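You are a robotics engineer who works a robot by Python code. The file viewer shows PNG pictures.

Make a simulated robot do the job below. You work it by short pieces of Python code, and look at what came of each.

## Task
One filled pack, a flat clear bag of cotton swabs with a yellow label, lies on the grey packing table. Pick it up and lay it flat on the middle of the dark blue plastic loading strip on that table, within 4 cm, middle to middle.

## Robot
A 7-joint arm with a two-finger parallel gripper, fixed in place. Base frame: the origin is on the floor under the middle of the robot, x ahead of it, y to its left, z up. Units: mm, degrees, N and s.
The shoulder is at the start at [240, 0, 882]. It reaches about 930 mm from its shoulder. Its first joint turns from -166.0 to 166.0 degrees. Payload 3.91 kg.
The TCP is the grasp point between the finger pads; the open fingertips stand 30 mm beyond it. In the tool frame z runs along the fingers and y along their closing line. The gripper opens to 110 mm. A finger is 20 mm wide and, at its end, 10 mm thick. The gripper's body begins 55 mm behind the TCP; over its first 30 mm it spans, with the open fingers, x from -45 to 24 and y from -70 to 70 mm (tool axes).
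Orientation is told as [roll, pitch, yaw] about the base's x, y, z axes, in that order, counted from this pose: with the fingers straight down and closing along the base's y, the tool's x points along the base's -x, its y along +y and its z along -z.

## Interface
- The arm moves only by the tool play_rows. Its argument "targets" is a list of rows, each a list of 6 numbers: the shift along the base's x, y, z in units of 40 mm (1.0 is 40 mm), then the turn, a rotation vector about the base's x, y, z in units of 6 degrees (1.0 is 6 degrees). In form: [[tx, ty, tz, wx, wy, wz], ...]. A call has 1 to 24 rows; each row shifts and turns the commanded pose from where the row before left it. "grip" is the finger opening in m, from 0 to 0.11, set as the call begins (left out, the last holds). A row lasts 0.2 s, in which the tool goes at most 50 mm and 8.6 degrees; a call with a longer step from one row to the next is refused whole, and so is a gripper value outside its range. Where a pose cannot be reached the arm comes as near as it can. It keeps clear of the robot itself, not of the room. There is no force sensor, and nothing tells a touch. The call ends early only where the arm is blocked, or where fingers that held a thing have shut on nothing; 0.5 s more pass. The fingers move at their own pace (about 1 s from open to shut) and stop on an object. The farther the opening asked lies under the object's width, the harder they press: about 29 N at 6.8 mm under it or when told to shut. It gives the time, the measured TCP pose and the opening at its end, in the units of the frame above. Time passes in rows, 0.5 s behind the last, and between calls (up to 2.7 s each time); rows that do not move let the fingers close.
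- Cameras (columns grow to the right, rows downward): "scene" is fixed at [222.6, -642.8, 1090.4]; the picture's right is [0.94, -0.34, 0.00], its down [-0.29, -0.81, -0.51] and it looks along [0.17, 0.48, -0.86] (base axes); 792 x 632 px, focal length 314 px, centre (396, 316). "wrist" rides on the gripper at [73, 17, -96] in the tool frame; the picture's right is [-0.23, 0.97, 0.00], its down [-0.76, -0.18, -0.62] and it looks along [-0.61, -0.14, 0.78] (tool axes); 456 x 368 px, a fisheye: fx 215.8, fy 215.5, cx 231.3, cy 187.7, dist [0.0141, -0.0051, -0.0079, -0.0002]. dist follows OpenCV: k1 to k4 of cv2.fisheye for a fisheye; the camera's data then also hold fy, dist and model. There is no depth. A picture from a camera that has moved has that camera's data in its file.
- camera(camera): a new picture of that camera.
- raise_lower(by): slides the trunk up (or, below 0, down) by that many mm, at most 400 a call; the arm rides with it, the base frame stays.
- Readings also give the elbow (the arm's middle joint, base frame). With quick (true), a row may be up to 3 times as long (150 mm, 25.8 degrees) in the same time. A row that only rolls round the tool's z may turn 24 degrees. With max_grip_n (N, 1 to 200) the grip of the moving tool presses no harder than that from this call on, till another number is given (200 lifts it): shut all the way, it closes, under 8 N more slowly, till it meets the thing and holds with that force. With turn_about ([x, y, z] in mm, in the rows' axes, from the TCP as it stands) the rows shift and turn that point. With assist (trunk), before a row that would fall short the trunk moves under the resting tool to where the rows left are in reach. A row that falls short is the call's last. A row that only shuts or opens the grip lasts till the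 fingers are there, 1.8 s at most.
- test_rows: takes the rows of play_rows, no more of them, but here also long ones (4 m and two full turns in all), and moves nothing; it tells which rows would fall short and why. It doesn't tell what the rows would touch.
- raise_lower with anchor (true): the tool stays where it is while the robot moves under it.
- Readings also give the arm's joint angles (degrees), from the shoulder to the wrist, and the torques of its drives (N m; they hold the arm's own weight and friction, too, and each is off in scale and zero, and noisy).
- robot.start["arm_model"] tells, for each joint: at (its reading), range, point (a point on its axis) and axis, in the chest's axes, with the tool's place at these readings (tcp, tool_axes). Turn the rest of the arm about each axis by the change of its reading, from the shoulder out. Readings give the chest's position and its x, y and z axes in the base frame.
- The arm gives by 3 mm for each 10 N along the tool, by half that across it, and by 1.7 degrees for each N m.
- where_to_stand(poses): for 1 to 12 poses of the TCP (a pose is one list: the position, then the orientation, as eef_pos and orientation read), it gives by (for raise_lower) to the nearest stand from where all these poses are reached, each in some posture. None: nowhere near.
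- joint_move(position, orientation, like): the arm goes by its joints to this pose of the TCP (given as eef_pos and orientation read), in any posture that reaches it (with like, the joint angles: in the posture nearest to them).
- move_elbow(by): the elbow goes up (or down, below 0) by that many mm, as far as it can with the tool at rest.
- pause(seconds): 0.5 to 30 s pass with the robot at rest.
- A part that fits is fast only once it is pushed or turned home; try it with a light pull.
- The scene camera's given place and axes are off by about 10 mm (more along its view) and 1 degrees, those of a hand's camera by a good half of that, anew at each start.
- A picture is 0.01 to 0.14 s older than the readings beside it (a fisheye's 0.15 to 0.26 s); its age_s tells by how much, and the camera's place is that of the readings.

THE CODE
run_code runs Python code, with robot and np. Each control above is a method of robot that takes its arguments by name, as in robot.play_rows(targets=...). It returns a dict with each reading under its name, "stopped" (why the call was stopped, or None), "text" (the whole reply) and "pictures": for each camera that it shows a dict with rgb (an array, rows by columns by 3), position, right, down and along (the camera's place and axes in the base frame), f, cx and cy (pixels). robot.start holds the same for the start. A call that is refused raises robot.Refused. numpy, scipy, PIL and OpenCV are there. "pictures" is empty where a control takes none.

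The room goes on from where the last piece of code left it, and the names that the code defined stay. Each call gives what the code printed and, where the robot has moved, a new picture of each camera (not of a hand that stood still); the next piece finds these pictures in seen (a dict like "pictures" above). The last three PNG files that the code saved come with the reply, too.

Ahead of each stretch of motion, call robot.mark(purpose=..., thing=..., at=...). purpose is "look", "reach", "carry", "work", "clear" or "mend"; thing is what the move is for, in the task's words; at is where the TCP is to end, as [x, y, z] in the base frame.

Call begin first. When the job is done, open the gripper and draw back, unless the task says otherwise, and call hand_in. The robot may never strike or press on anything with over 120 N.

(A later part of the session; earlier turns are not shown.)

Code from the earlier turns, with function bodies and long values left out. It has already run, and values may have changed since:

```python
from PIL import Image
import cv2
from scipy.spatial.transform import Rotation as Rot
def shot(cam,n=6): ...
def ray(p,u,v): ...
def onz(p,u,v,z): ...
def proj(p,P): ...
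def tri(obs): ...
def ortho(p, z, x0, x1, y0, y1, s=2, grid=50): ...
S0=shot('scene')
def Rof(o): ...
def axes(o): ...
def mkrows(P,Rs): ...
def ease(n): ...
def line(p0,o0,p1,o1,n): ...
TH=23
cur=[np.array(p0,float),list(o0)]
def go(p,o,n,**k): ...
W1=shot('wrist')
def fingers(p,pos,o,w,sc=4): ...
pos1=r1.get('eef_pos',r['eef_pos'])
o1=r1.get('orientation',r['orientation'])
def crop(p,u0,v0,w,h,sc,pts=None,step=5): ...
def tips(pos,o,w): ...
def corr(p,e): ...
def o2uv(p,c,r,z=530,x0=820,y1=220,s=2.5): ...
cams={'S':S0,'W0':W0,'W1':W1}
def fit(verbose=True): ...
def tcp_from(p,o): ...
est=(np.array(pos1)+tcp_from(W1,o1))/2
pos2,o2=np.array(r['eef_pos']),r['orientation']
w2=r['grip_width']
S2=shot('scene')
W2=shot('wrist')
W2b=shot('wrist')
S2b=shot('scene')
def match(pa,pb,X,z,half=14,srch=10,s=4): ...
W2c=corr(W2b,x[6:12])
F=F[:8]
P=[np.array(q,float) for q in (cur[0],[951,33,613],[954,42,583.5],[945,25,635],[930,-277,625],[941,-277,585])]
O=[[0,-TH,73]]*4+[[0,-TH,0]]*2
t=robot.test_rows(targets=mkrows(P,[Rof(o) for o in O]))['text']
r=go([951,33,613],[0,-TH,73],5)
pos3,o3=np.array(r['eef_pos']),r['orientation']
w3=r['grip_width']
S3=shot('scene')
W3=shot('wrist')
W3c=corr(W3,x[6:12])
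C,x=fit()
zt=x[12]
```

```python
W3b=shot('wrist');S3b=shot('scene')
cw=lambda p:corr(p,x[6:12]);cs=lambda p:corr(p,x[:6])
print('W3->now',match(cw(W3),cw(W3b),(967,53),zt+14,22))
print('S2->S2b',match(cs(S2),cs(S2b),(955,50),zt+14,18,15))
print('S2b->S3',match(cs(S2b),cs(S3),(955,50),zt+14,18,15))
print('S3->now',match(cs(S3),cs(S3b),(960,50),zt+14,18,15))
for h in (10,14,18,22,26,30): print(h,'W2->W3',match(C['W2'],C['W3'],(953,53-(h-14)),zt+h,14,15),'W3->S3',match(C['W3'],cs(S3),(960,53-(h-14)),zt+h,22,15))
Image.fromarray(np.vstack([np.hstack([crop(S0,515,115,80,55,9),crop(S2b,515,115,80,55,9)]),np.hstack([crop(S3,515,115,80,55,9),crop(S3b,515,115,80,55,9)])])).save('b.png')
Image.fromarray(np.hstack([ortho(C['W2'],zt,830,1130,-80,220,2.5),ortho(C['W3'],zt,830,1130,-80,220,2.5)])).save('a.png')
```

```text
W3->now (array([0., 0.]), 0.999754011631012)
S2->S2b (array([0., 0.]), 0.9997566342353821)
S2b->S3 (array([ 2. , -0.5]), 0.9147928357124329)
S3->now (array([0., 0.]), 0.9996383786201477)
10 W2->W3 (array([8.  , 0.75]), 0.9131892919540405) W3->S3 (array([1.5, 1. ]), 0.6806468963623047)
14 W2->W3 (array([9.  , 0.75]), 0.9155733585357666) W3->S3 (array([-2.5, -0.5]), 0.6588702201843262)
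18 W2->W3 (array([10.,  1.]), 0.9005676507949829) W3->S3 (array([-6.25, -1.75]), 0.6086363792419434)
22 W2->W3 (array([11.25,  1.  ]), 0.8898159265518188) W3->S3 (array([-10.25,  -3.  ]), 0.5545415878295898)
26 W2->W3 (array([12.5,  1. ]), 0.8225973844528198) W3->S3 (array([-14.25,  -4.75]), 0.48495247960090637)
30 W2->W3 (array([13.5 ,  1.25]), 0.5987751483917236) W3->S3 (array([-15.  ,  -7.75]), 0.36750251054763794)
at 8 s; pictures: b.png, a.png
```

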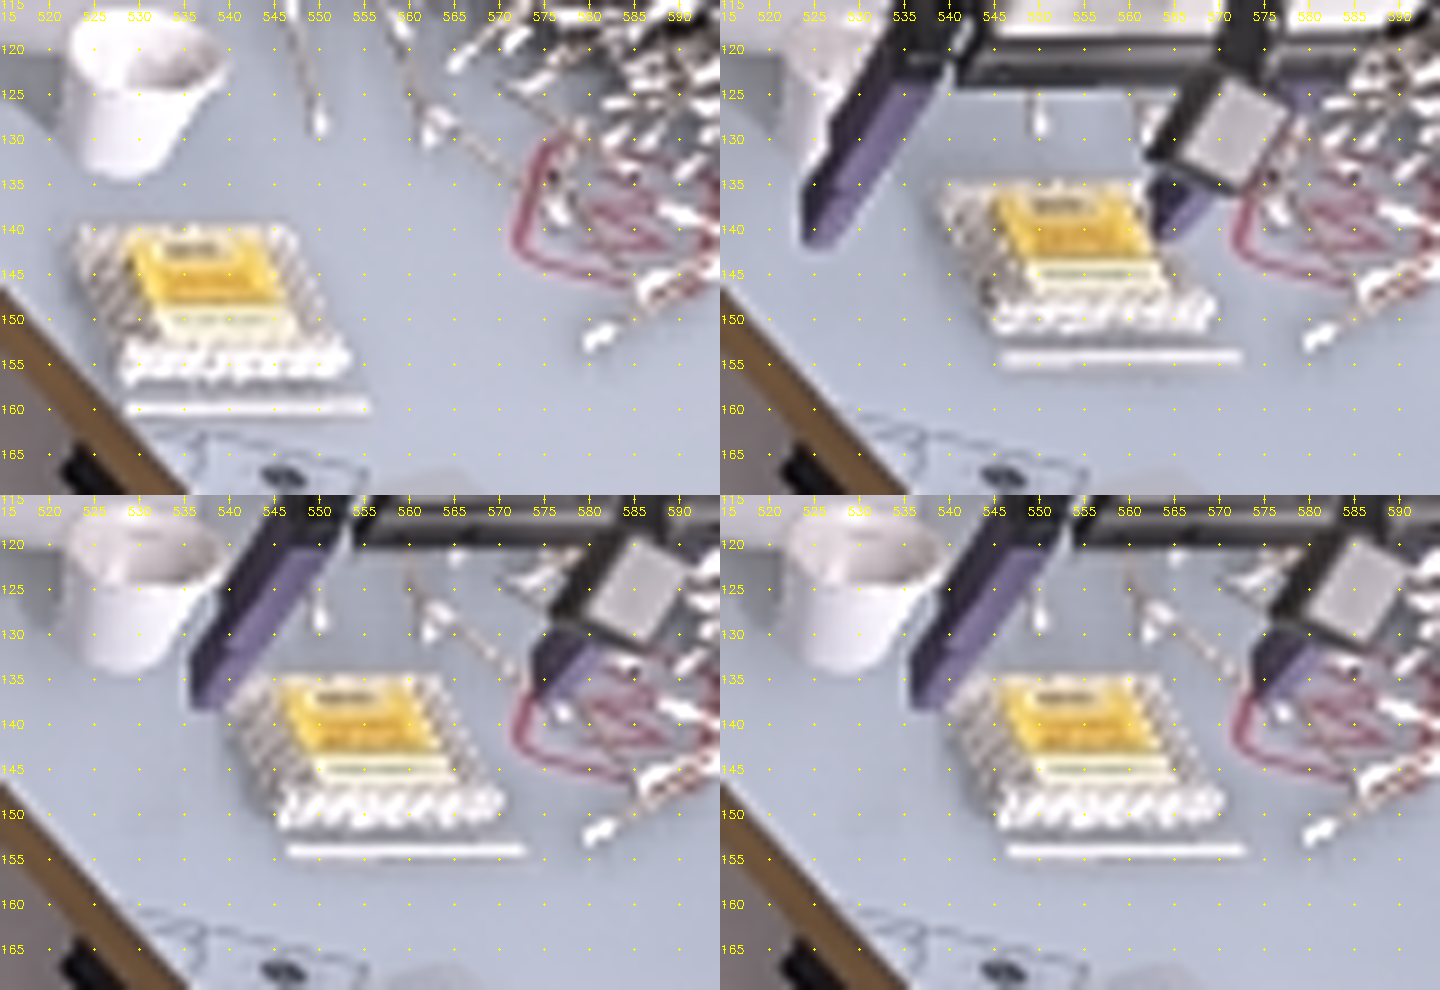

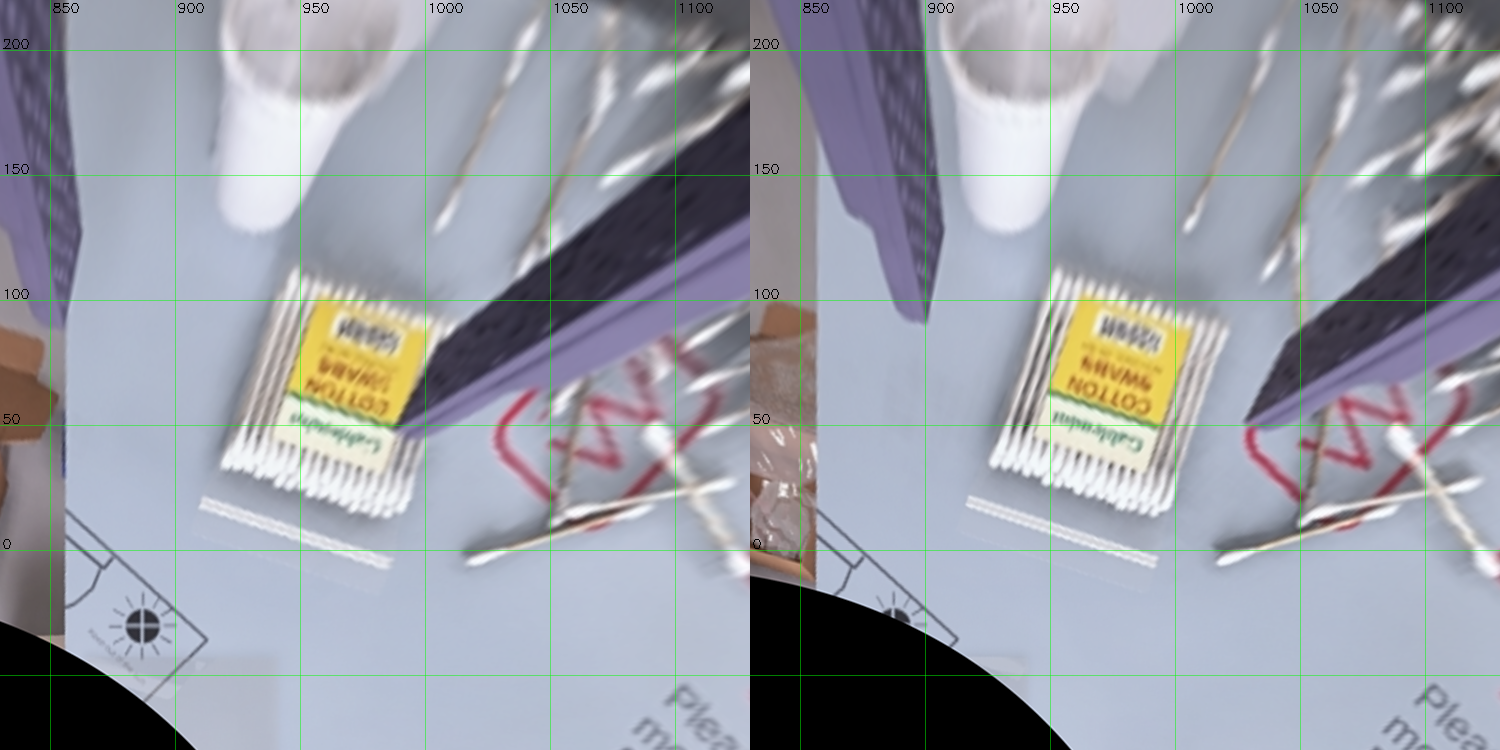

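```python
cur[0]=np.array([949.6,33.8,612.8])
G=[964.6,43.5,582.5];OG=[0,-TH,72]
t=robot.test_rows(targets=line(cur[0],cur[1],G,OG,5))['text'];print(t);assert 'every row' in t
def curve(ctrl,o1,n,sfun=None,test=False,**k):
    from math import comb
    c=[cur[0]]+[np.array(q,float) for q in ctrl];m=len(c)-1;s=ease(n)
    P=[sum(comb(m,i)*a**i*(1-a)**(m-i)*c[i] for i in range(m+1)) for a in s]
    rv=(Rof(o1)*Rof(cur[1]).inv()).as_rotvec();sf=sfun or (lambda a:a)
    rows=mkrows(P,[Rot.from_rotvec(rv*sf(a))*Rof(cur[1]) for a in s])
    if test: return P,rows
    r=robot.play_rows(targets=rows,**k);cur[0]=c[-1];cur[1]=list(o1);print(r['text']);return r
robot.mark(purpose='reach',thing='filled pack of cotton swabs',at=G)
r=curve([[962,39,603],G],OG,6)
pos4,o4=np.array(r['eef_pos']),r['orientation']
S4=shot('scene');W4=shot('wrist');print(tcp_from(W4,o4))
Image.fromarray(fingers(cw(W4),tcp_from(W4,o4),o4,100,3)).save('a.png')
Image.fromarray(crop(S4,515,105,100,70,12)).save('b.png')
Image.fromarray(np.hstack([ortho(C['W3'],zt+12,890,1030,-30,140,5,20),ortho(cw(W4),zt+12,890,1030,-30,140,5,20)])).save('c.png')
```

```text
every row is in reach
time_s: 9.6
eef_pos: [964.4, 43.0, 582.9]
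orientation: [0.0, -23.1, 72.0]
grip_width: 99.9
joint angles: [-14.3, 83.7, 100.0, 34.2, -71.3, -80.9, -96.1]
joint torques: [-0.38, 32.61, -5.27, -1.09, 0.66, 0.13, 0.08]
elbow: [595.3, 54.5, 834.9]
joints allow a turn about the tool's z of: [270.0, -70.0]
trunk travel left (down, up): [-397.0, 285.0]
chest position: [139.3, 1.0, 880.6]
chest axes: [[1.0, 0.0, 0.0], [0.0, 1.0, 0.0], [0.0, 0.0, 1.0]]
[965.16  43.63 581.04]
at 10 s; pictures: scene, wrist, a.png, b.png, c.png
```

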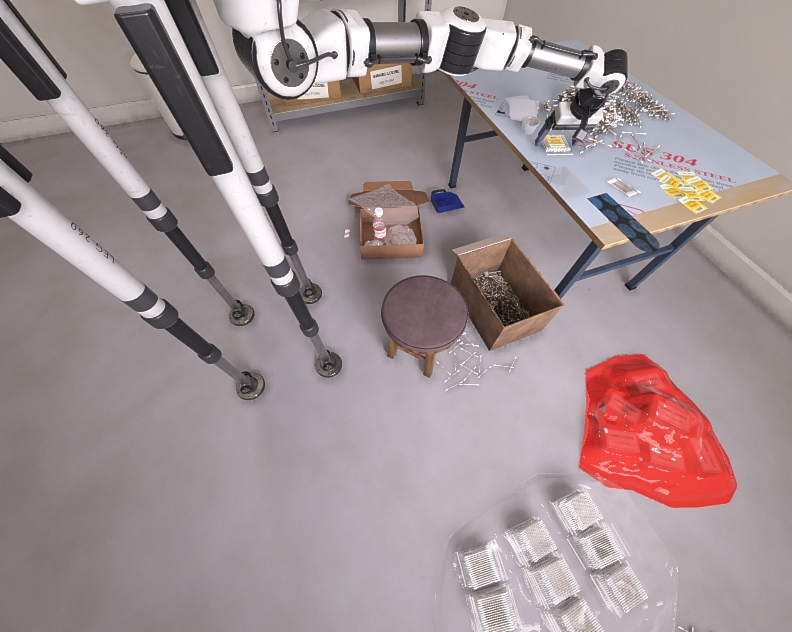

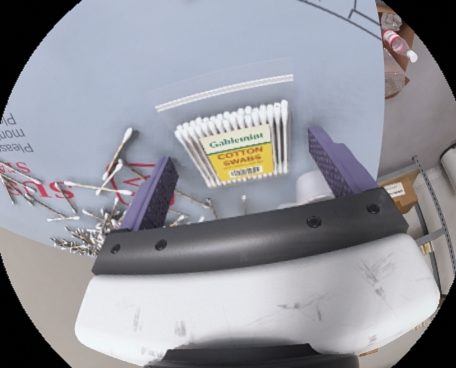

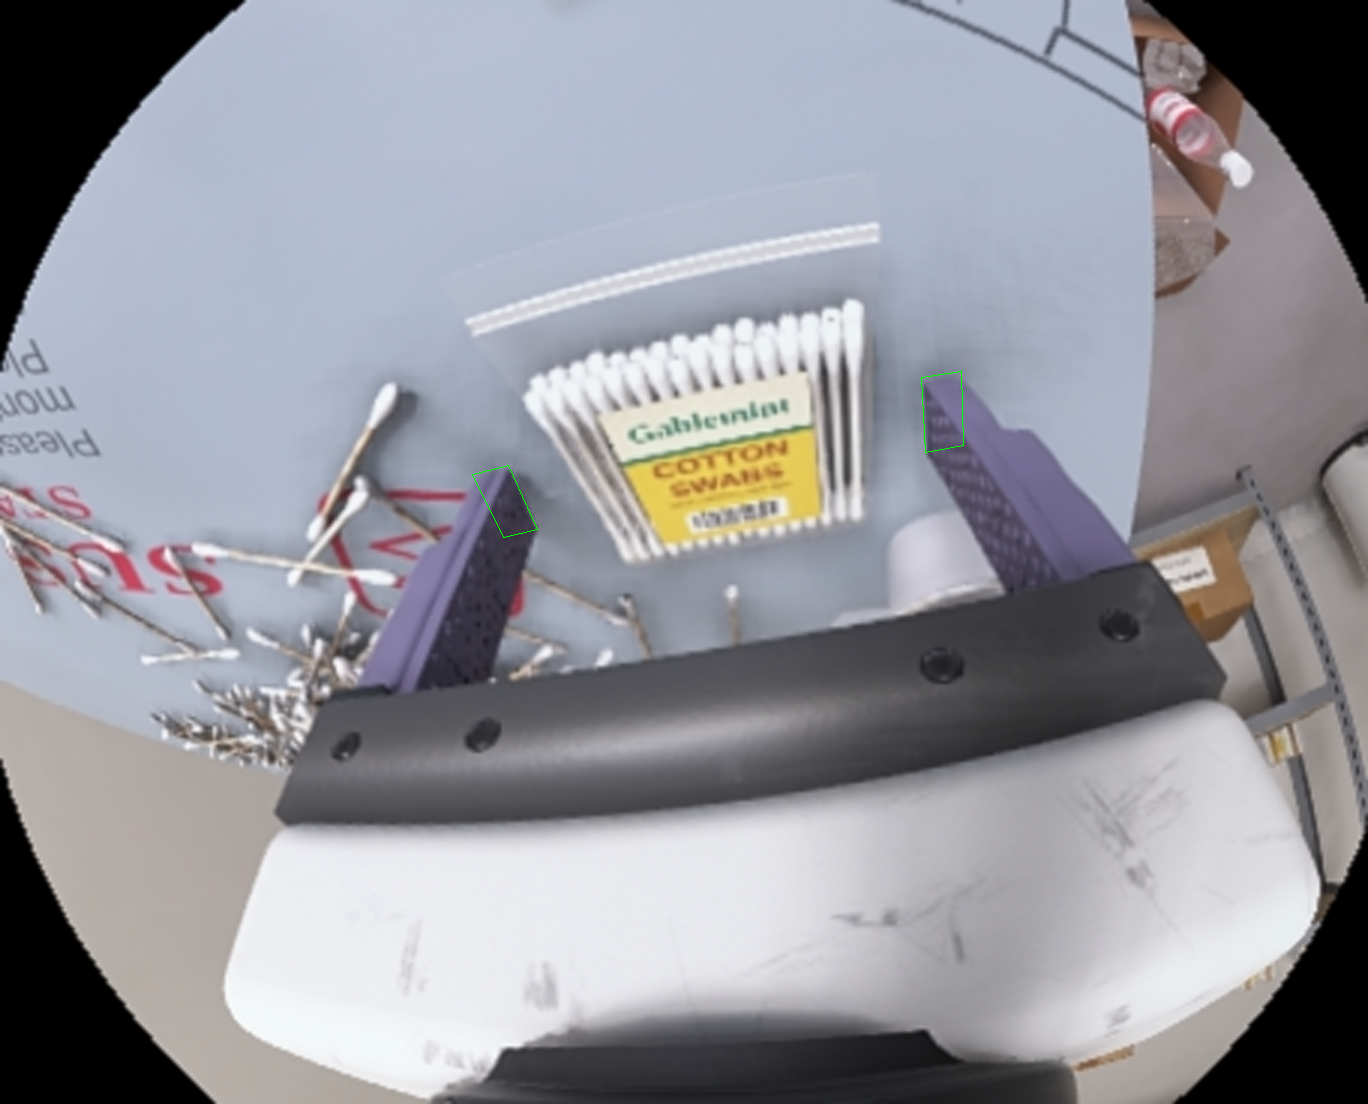

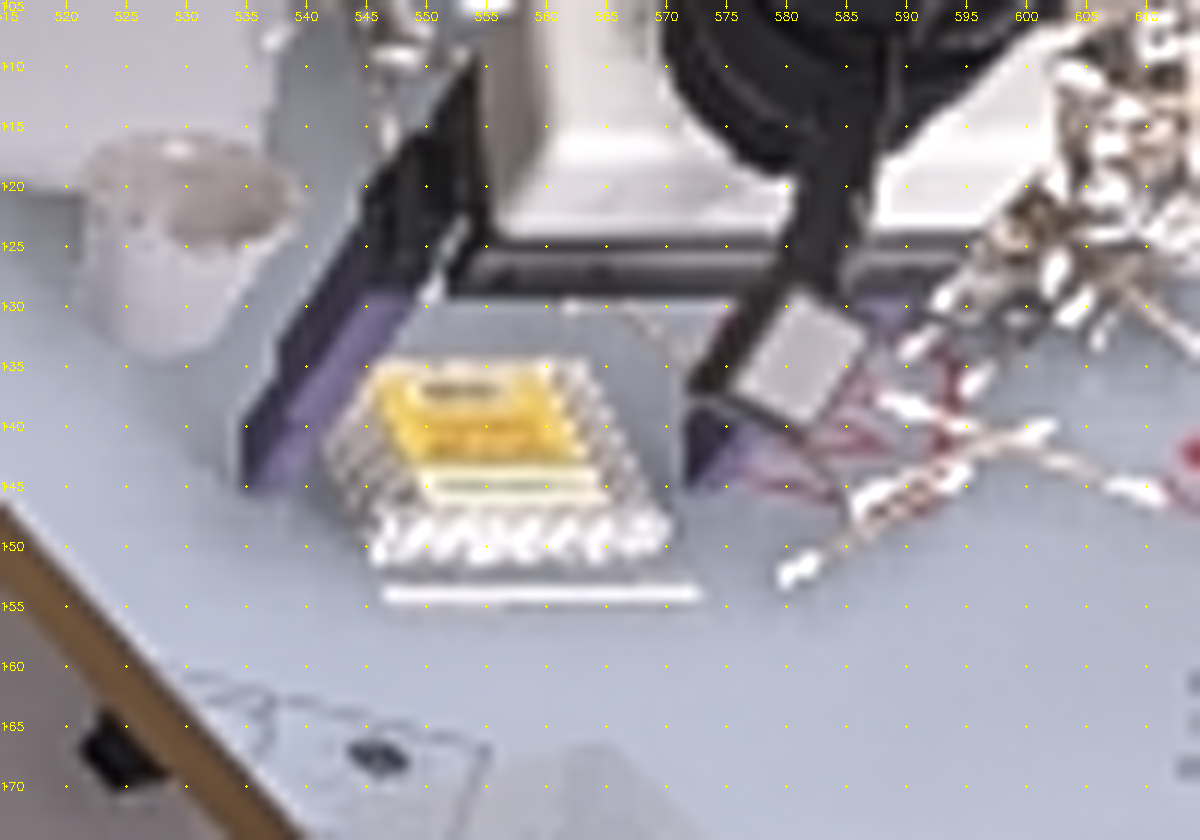

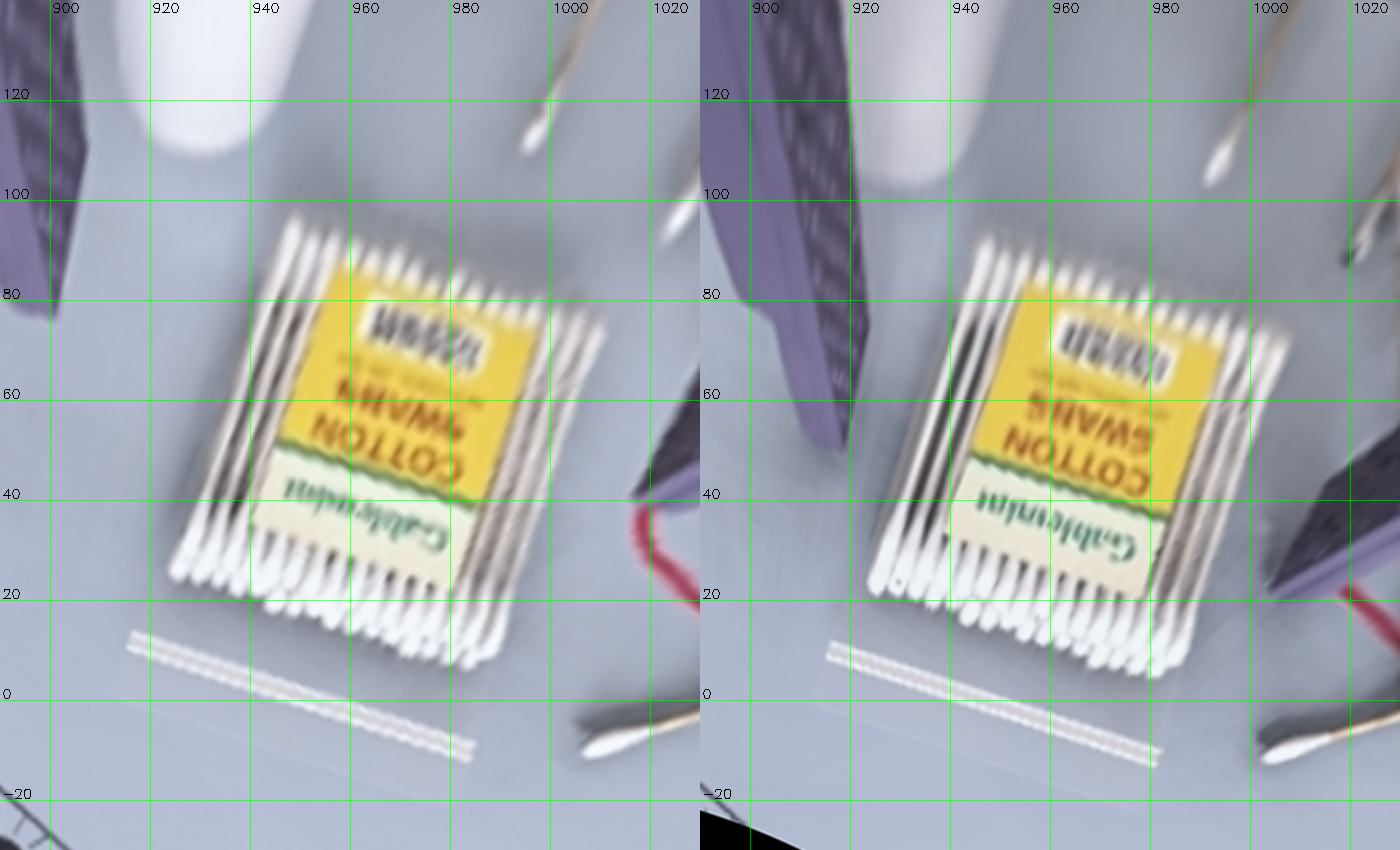

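```python
r=robot.play_rows(targets=[[0]*6],grip=0.0,max_grip_n=12);print(r['text'])
pos5,o5=np.array(r['eef_pos']),r['orientation'];w5=r['grip_width']
S5=shot('scene');W5=shot('wrist');print(tcp_from(W5,o5))
Image.fromarray(fingers(cw(W5),tcp_from(W5,o5),o5,w5,3)).save('a.png')
Image.fromarray(ortho(cs(S5),zt+1,830,1090,-410,-120,4,20)).save('b.png')
```

```text
time_s: 15.2
eef_pos: [965.0, 43.3, 583.9]
orientation: [-0.1, -22.9, 72.1]
grip_width: 3.7
joint angles: [-14.4, 84.5, 102.3, 34.5, -73.8, -80.1, -96.4]
joint torques: [-0.24, 31.9, -5.52, -1.43, 0.47, 0.04, 0.11]
elbow: [594.7, 56.1, 839.1]
joints allow a turn about the tool's z of: [270.0, -70.0]
trunk travel left (down, up): [-397.0, 285.0]
chest position: [139.3, 1.0, 881.1]
chest axes: [[1.0, 0.0, 0.0], [0.0, 1.0, 0.0], [0.0, 0.0, 1.0]]
[965.08  43.65 582.4 ]
at 21 s; pictures: scene, wrist, a.png, b.png
```

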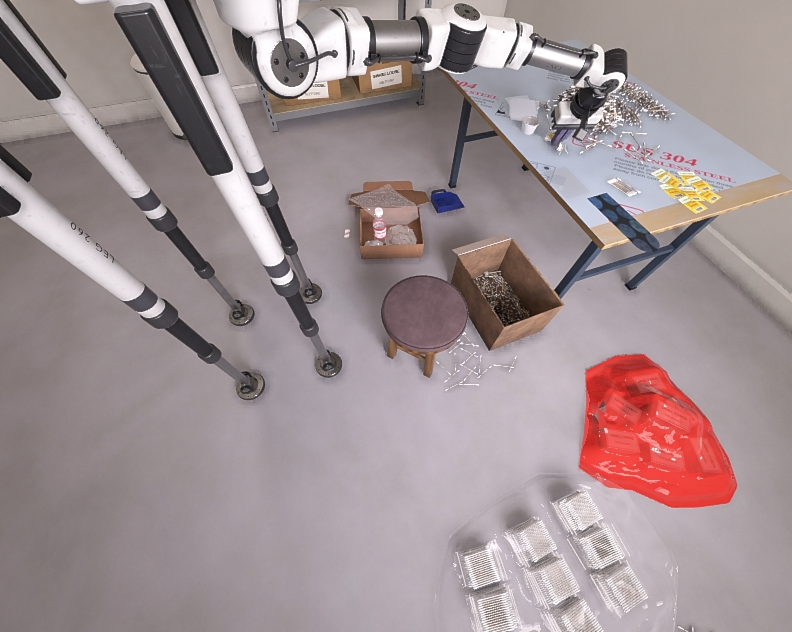

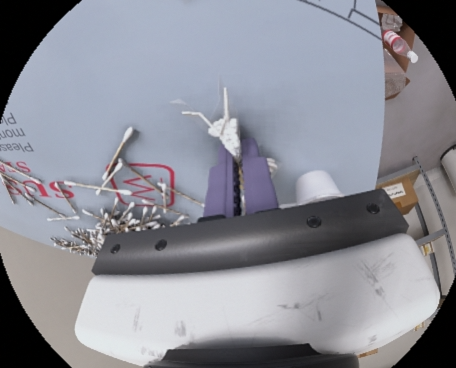

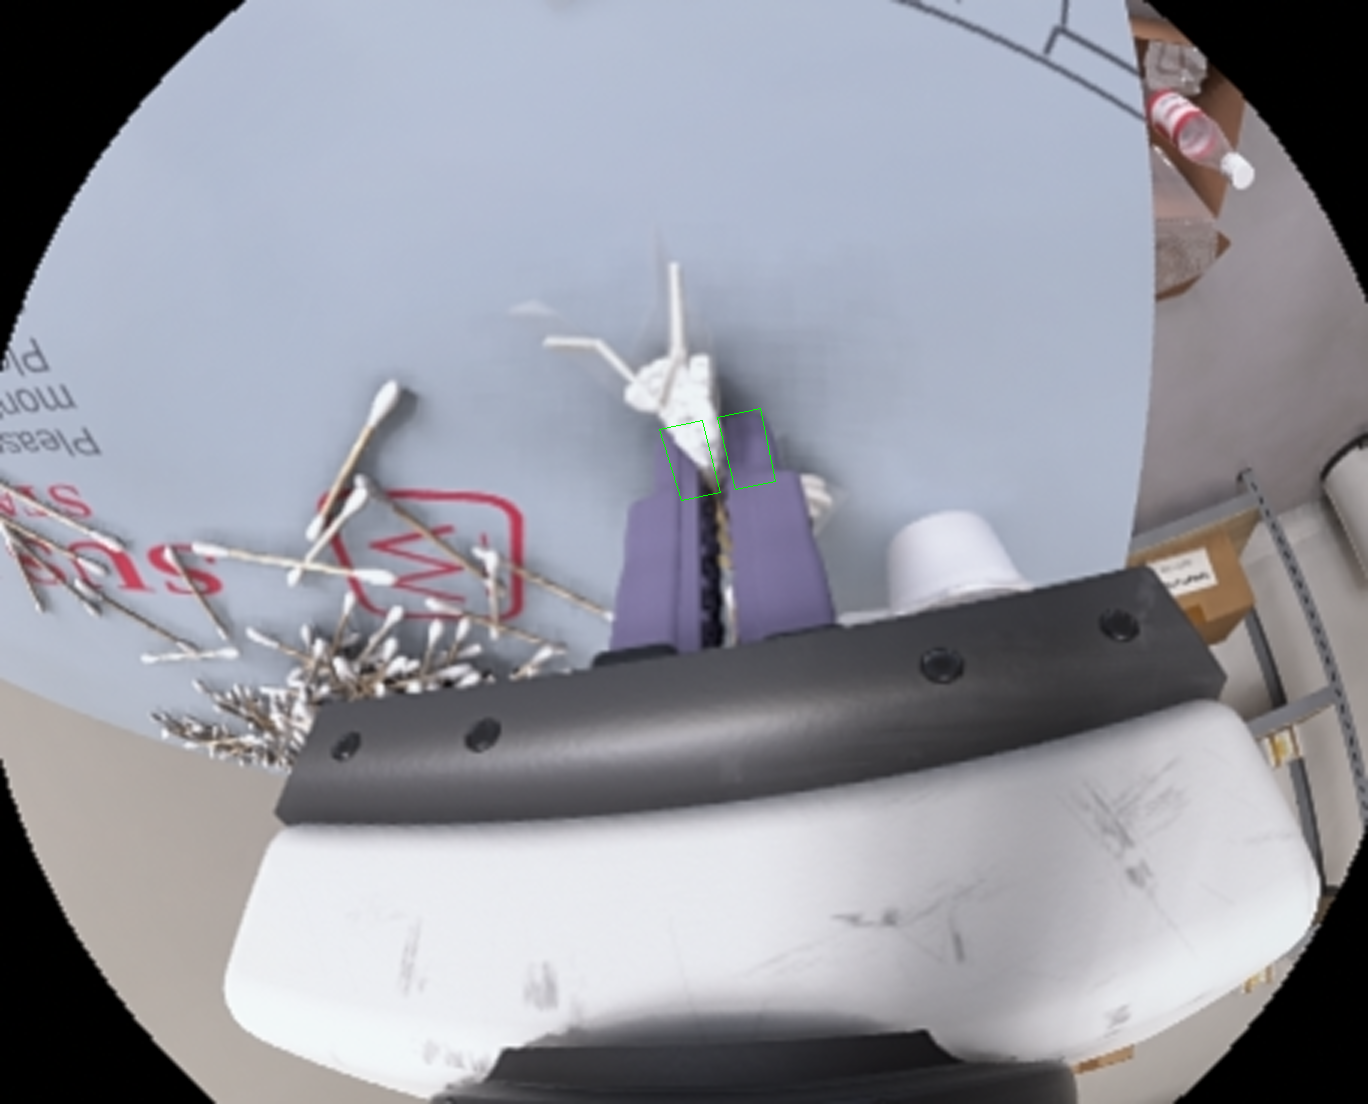

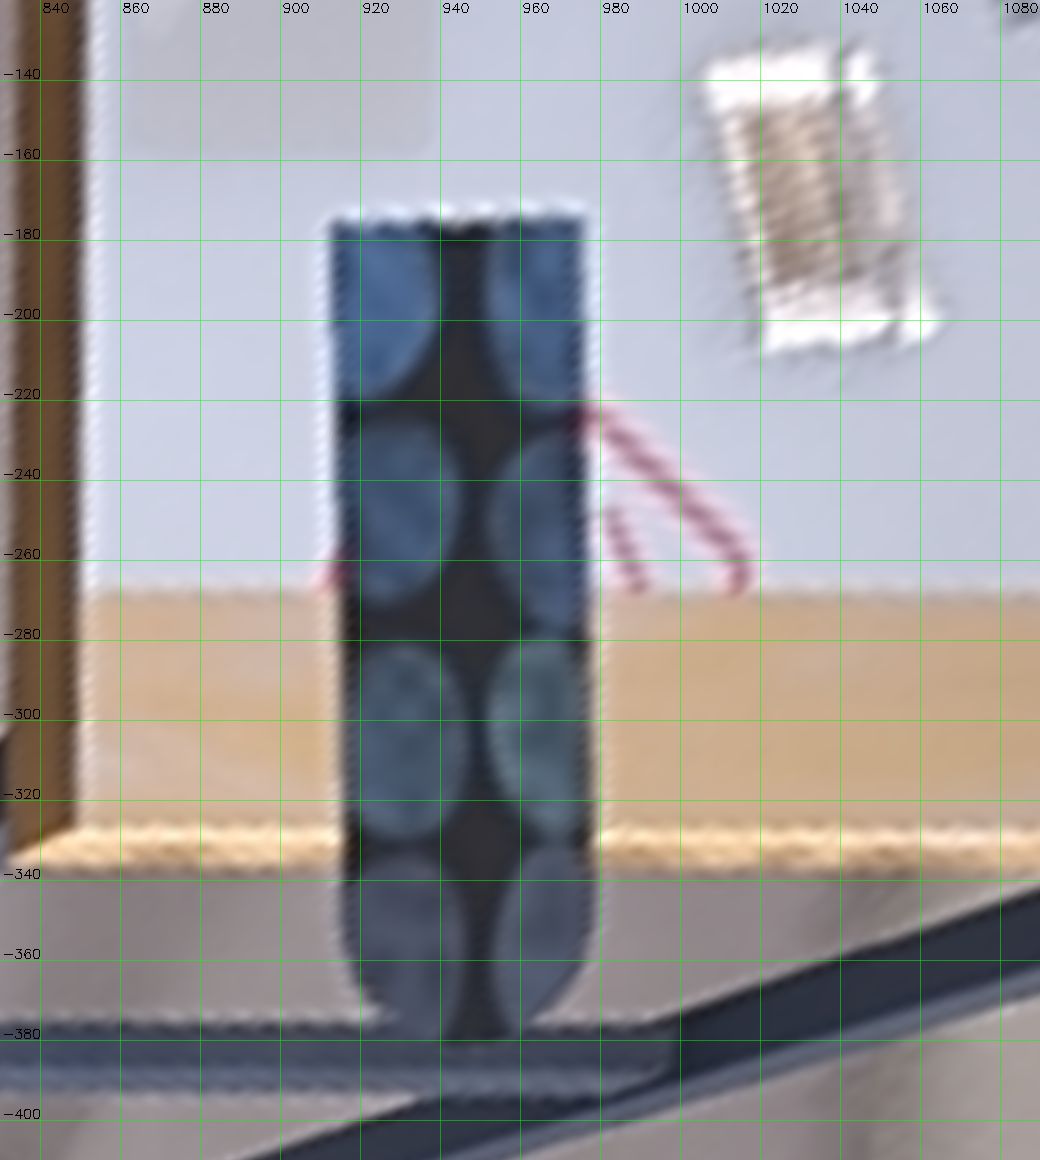

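```python
W5b=shot('wrist',2);S5b=shot('scene',2)
Image.fromarray(np.hstack([crop(W5,165,65,120,160,6,step=20),crop(W5b,165,65,120,160,6,step=20)])).save('a.png')
Image.fromarray(np.hstack([crop(S5,530,115,60,55,12),crop(S5b,530,115,60,55,12)])).save('b.png')
```

```text
at 21 s; pictures: a.png, b.png
```

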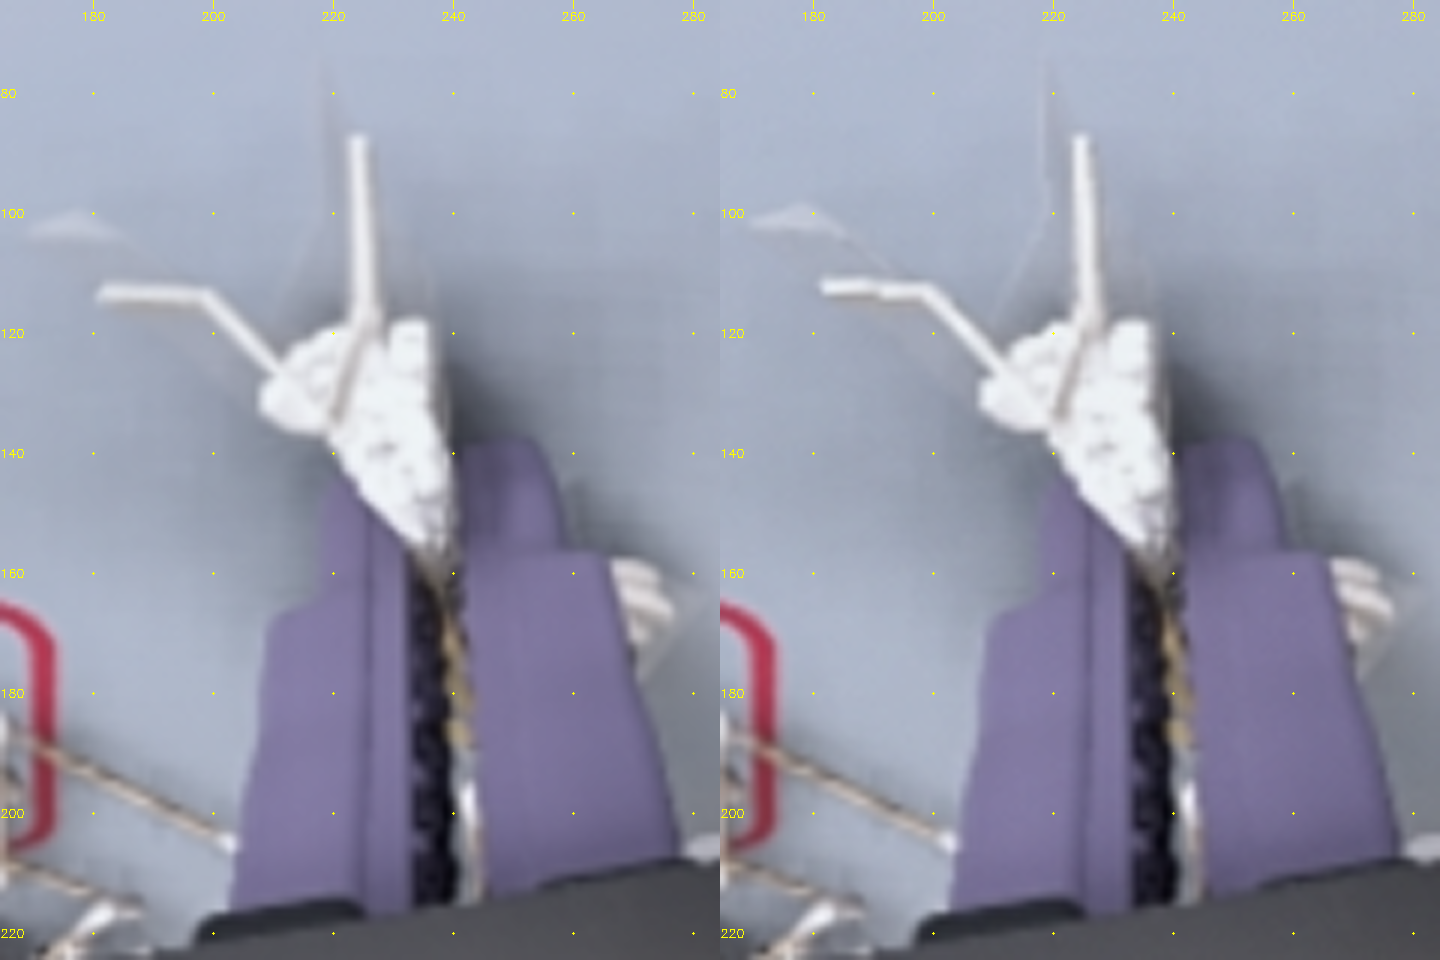

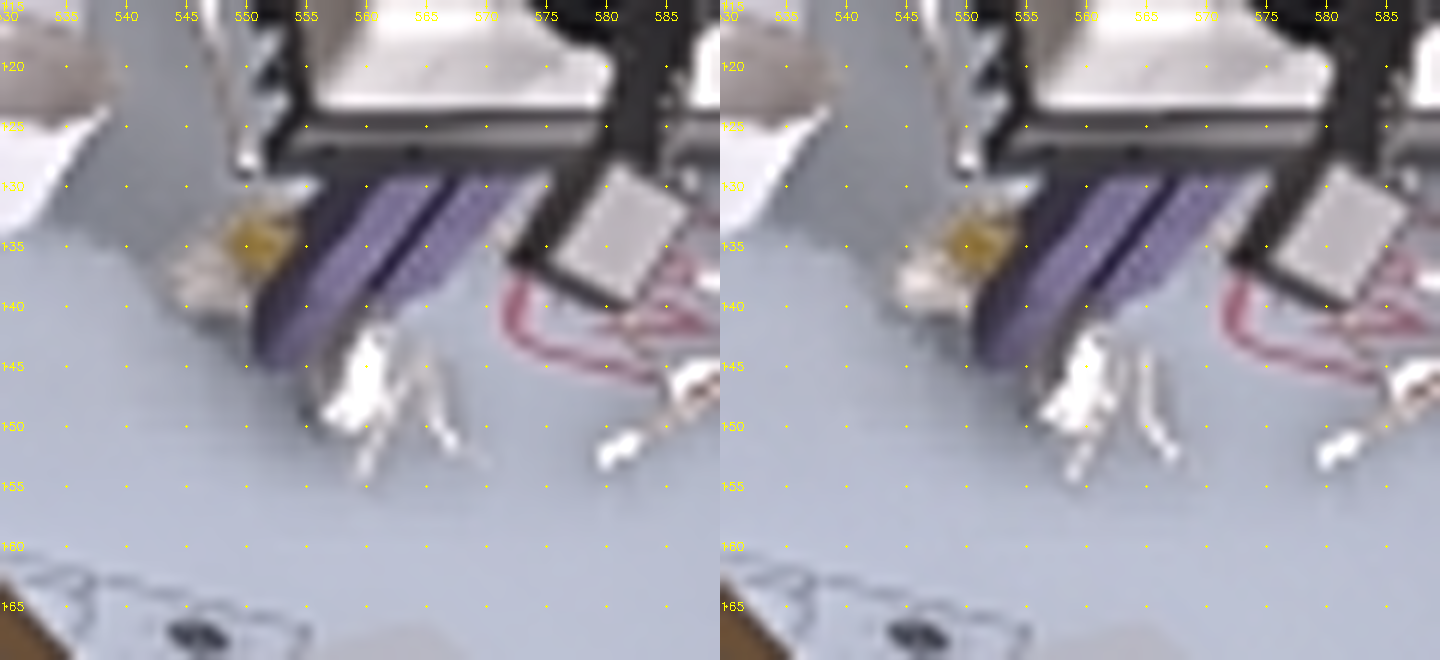

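```python
ctrl=[[958,40,690],[925,-220,665],[940,-273,620]];OP=[0,-TH,0]
sf=lambda a:float(np.clip((a-.08)/.9,0,1))
P,rows=curve(ctrl,OP,17,sf,test=True);print(np.array(P).round(0))
t=robot.test_rows(targets=rows+line(ctrl[-1],OP,[941,-274,585],OP,4))['text'];print(t);assert 'every row' in t
robot.mark(purpose='carry',thing='filled pack of cotton swabs',at=[941,-274,585])
r=curve(ctrl,OP,17,sf)
pos6,o6=np.array(r['eef_pos']),r['orientation']
S6=shot('scene',3);W6=shot('wrist',3);print(tcp_from(W6,o6))
Image.fromarray(W6['rgb']).resize((1368,1104),Image.BICUBIC).save('a.png')
Image.fromarray(crop(S6,570,150,130,115,9,step=10)).save('b.png')
Image.fromarray(np.hstack([ortho(cs(S5),zt+1,830,1090,-410,-120,3,20),ortho(cw(W6),zt+1,830,1090,-410,-120,3,20)])).save('c.png')
```

```text
[[ 965.   44.  582.]
 [ 964.   43.  586.]
 [ 964.   42.  594.]
 [ 962.   38.  606.]
 [ 960.   28.  620.]
 [ 958.   12.  634.]
 [ 954.  -12.  645.]
 [ 950.  -42.  653.]
 [ 946.  -77.  658.]
 [ 942. -115.  658.]
 [ 939. -153.  656.]
 [ 937. -188.  651.]
 [ 936. -217.  645.]
 [ 936. -240.  637.]
 [ 937. -256.  631.]
 [ 938. -266.  625.]
 [ 940. -271.  621.]
 [ 940. -273.  620.]]
every row is in reach
time_s: 25.0
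eef_pos: [939.7, -274.0, 619.7]
orientation: [-0.1, -23.2, 0.4]
grip_width: 4.0
joint angles: [-1.5, 87.5, 98.8, 51.0, -74.7, -67.2, -54.9]
joint torques: [-1.06, 31.66, -7.62, -0.89, 0.56, 0.26, 0.03]
elbow: [598.2, -26.0, 863.1]
joints allow a turn about the tool's z of: [220.0, -120.0]
trunk travel left (down, up): [-397.0, 285.0]
chest position: [139.3, 1.0, 880.3]
chest axes: [[1.0, 0.0, 0.0], [0.0, 1.0, 0.0], [0.0, 0.0, 1.0]]
[ 940.12 -274.03  619.95]
at 25 s; pictures: scene, wrist, a.png, b.png, c.png
```

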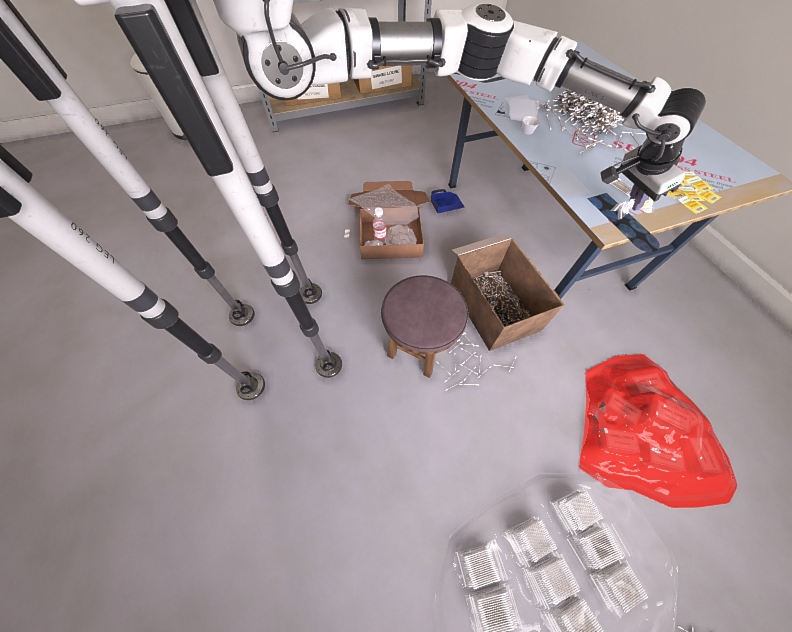

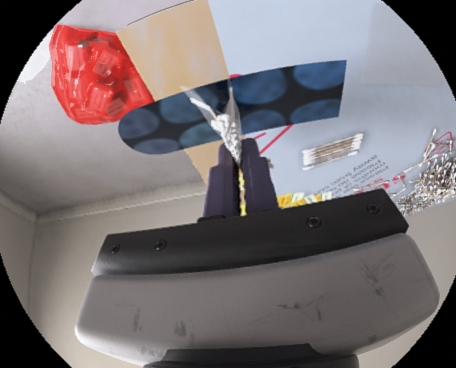

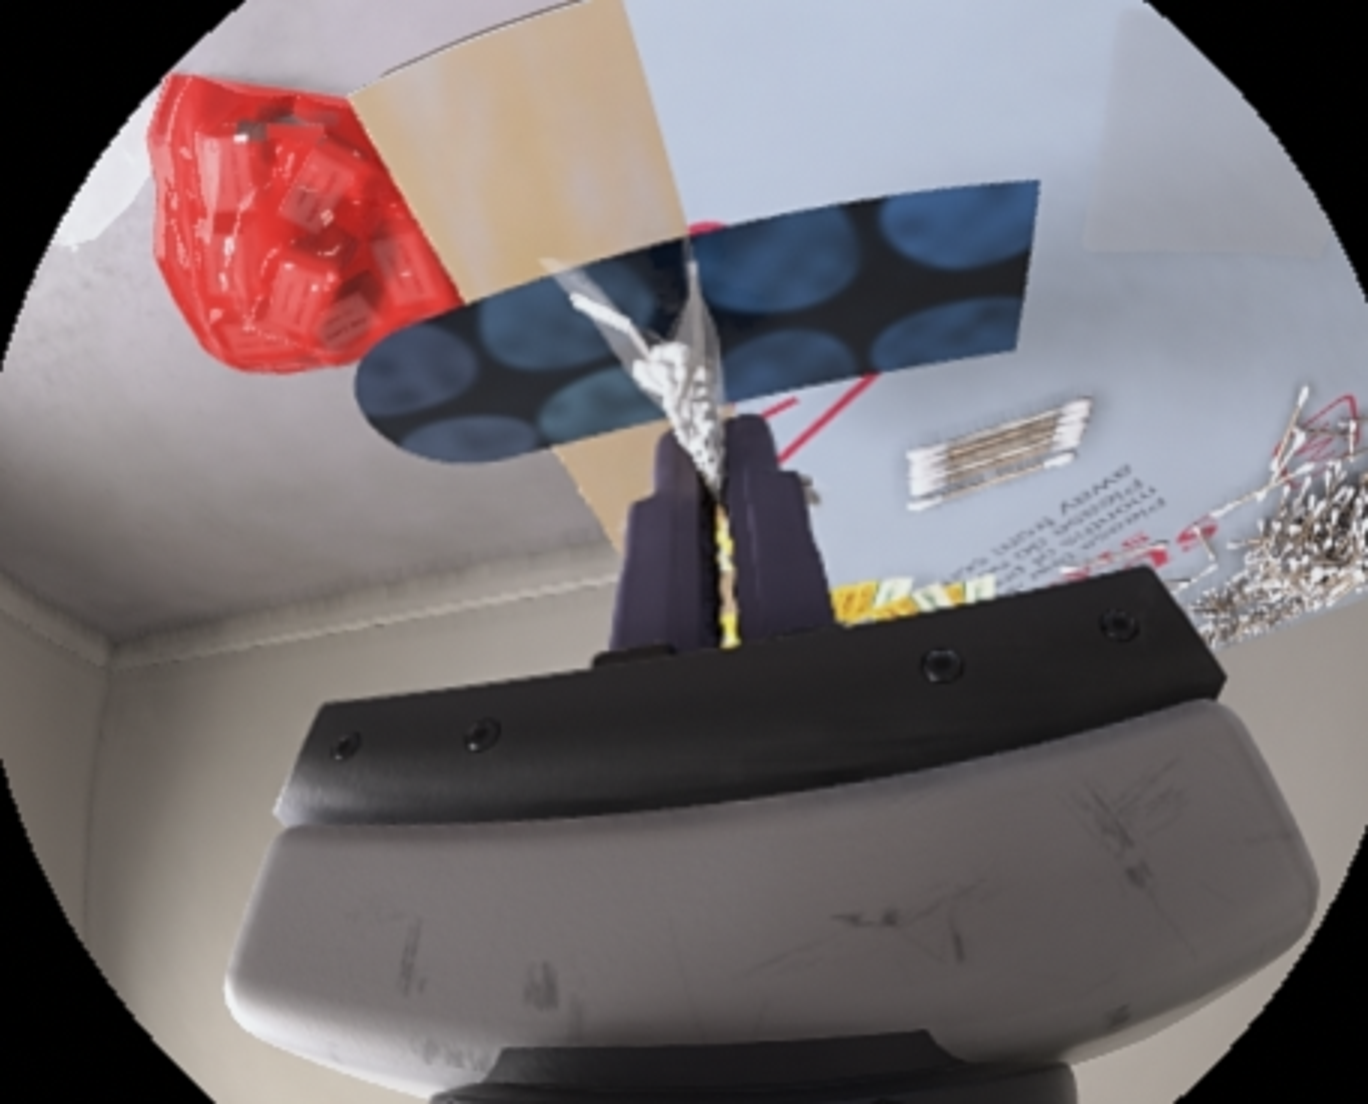

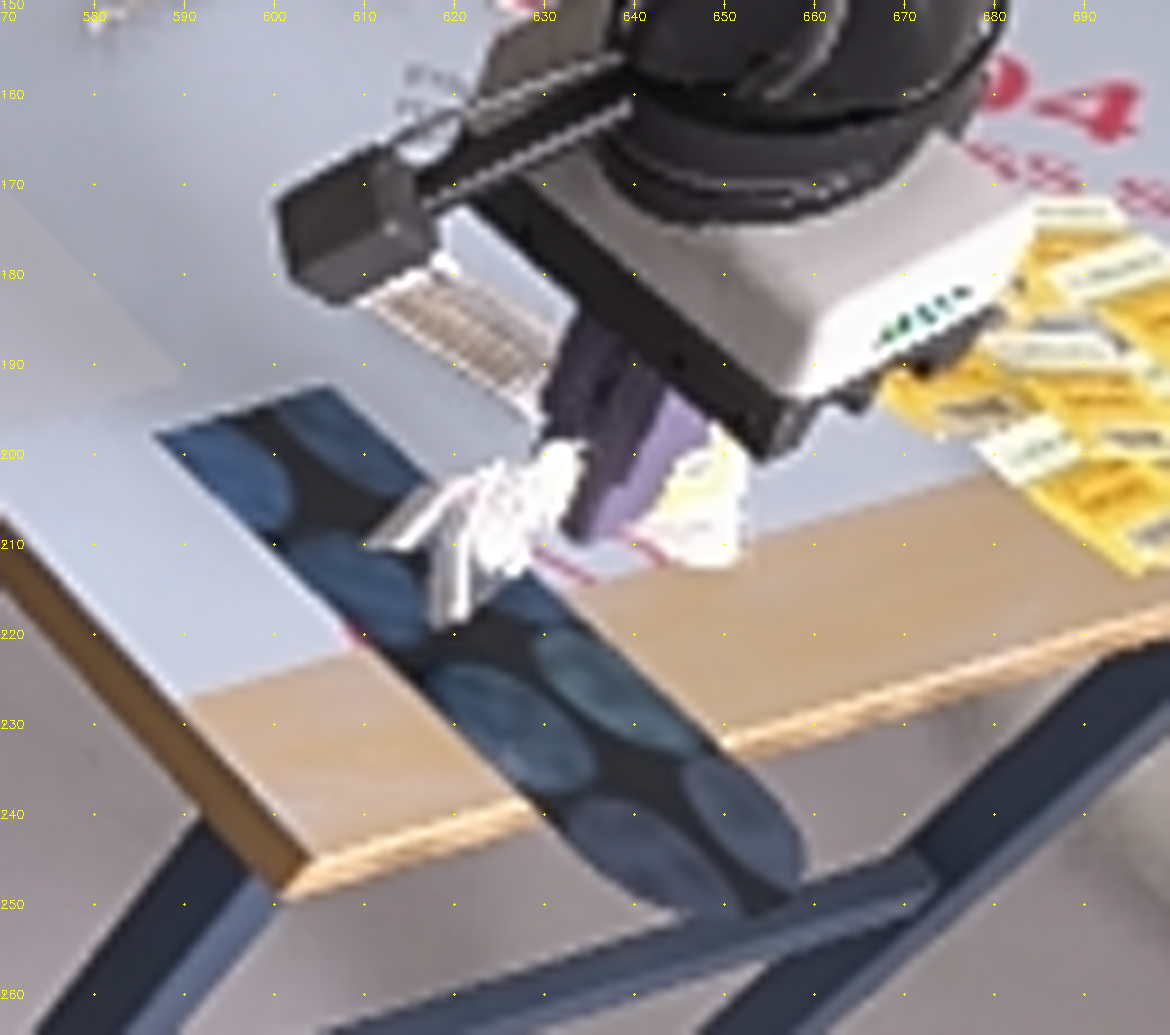

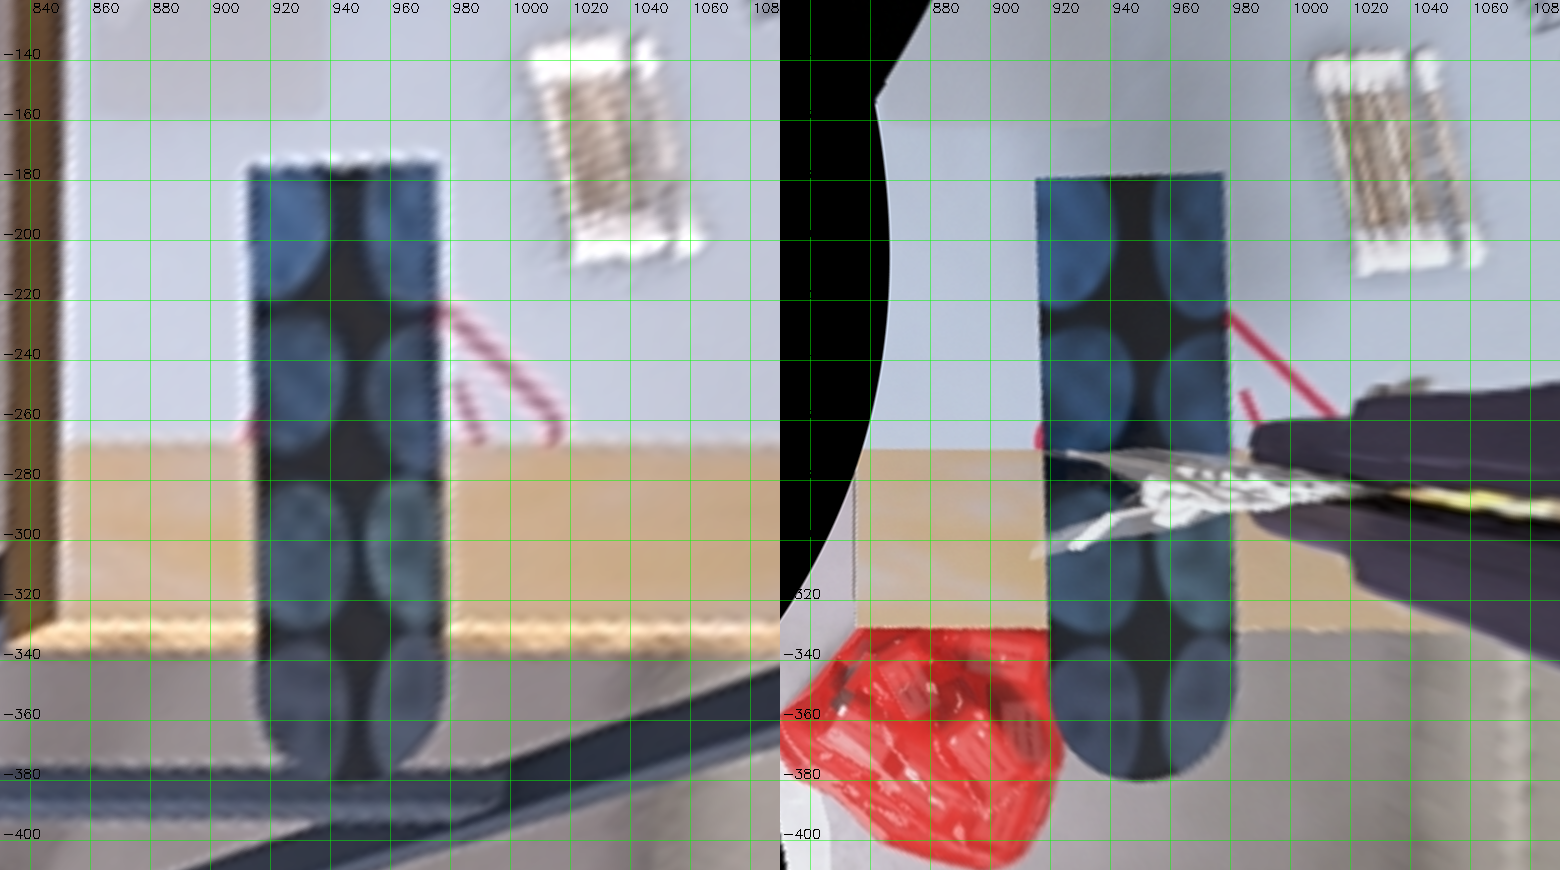

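```python
robot.mark(purpose='carry',thing='filled pack of cotton swabs',at=[944,-274,586])
r=go([944,-273.5,586],OP,5)
S7=shot('scene',2);W7=shot('wrist',2)
robot.mark(purpose='clear',thing='filled pack of cotton swabs',at=[944,-274,586])
r=robot.play_rows(targets=[[0]*6],grip=0.035);print(r['text'])
S8=shot('scene',2);W8=shot('wrist',2)
Image.fromarray(np.hstack([crop(W7,140,50,180,170,4,step=20),crop(W8,140,50,180,170,4,step=20)])).save('a.png')
Image.fromarray(np.hstack([crop(S7,580,180,80,80,9,step=10),crop(S8,580,180,80,80,9,step=10)])).save('b.png')
```

```text
time_s: 26.5
eef_pos: [944.3, -272.2, 586.4]
orientation: [-0.1, -23.3, 0.4]
grip_width: 4.0
joint angles: [0.1, 84.3, 98.9, 47.1, -73.1, -64.8, -53.8]
joint torques: [0.0, 31.5, -7.93, -0.74, 0.27, 0.43, 0.1]
elbow: [597.0, -36.4, 840.2]
joints allow a turn about the tool's z of: [220.0, -120.0]
trunk travel left (down, up): [-397.0, 285.0]
chest position: [139.3, 1.0, 880.3]
chest axes: [[1.0, 0.0, 0.0], [0.0, 1.0, 0.0], [0.0, 0.0, 1.0]]
time_s: 27.3
eef_pos: [944.2, -272.3, 586.5]
orientation: [0.0, -23.2, -0.1]
grip_width: 35.1
joint angles: [0.0, 84.3, 98.8, 47.3, -73.1, -64.6, -53.3]
joint torques: [-0.55, 31.65, -7.4, -0.72, 0.33, 0.27, 0.06]
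elbow: [597.3, -33.5, 838.2]
joints allow a turn about the tool's z of: [220.0, -120.0]
trunk travel left (down, up): [-397.0, 285.0]
chest position: [139.3, 1.0, 880.3]
chest axes: [[1.0, 0.0, 0.0], [0.0, 1.0, 0.0], [0.0, 0.0, 1.0]]
at 28 s; pictures: scene, wrist, a.png, b.png
```

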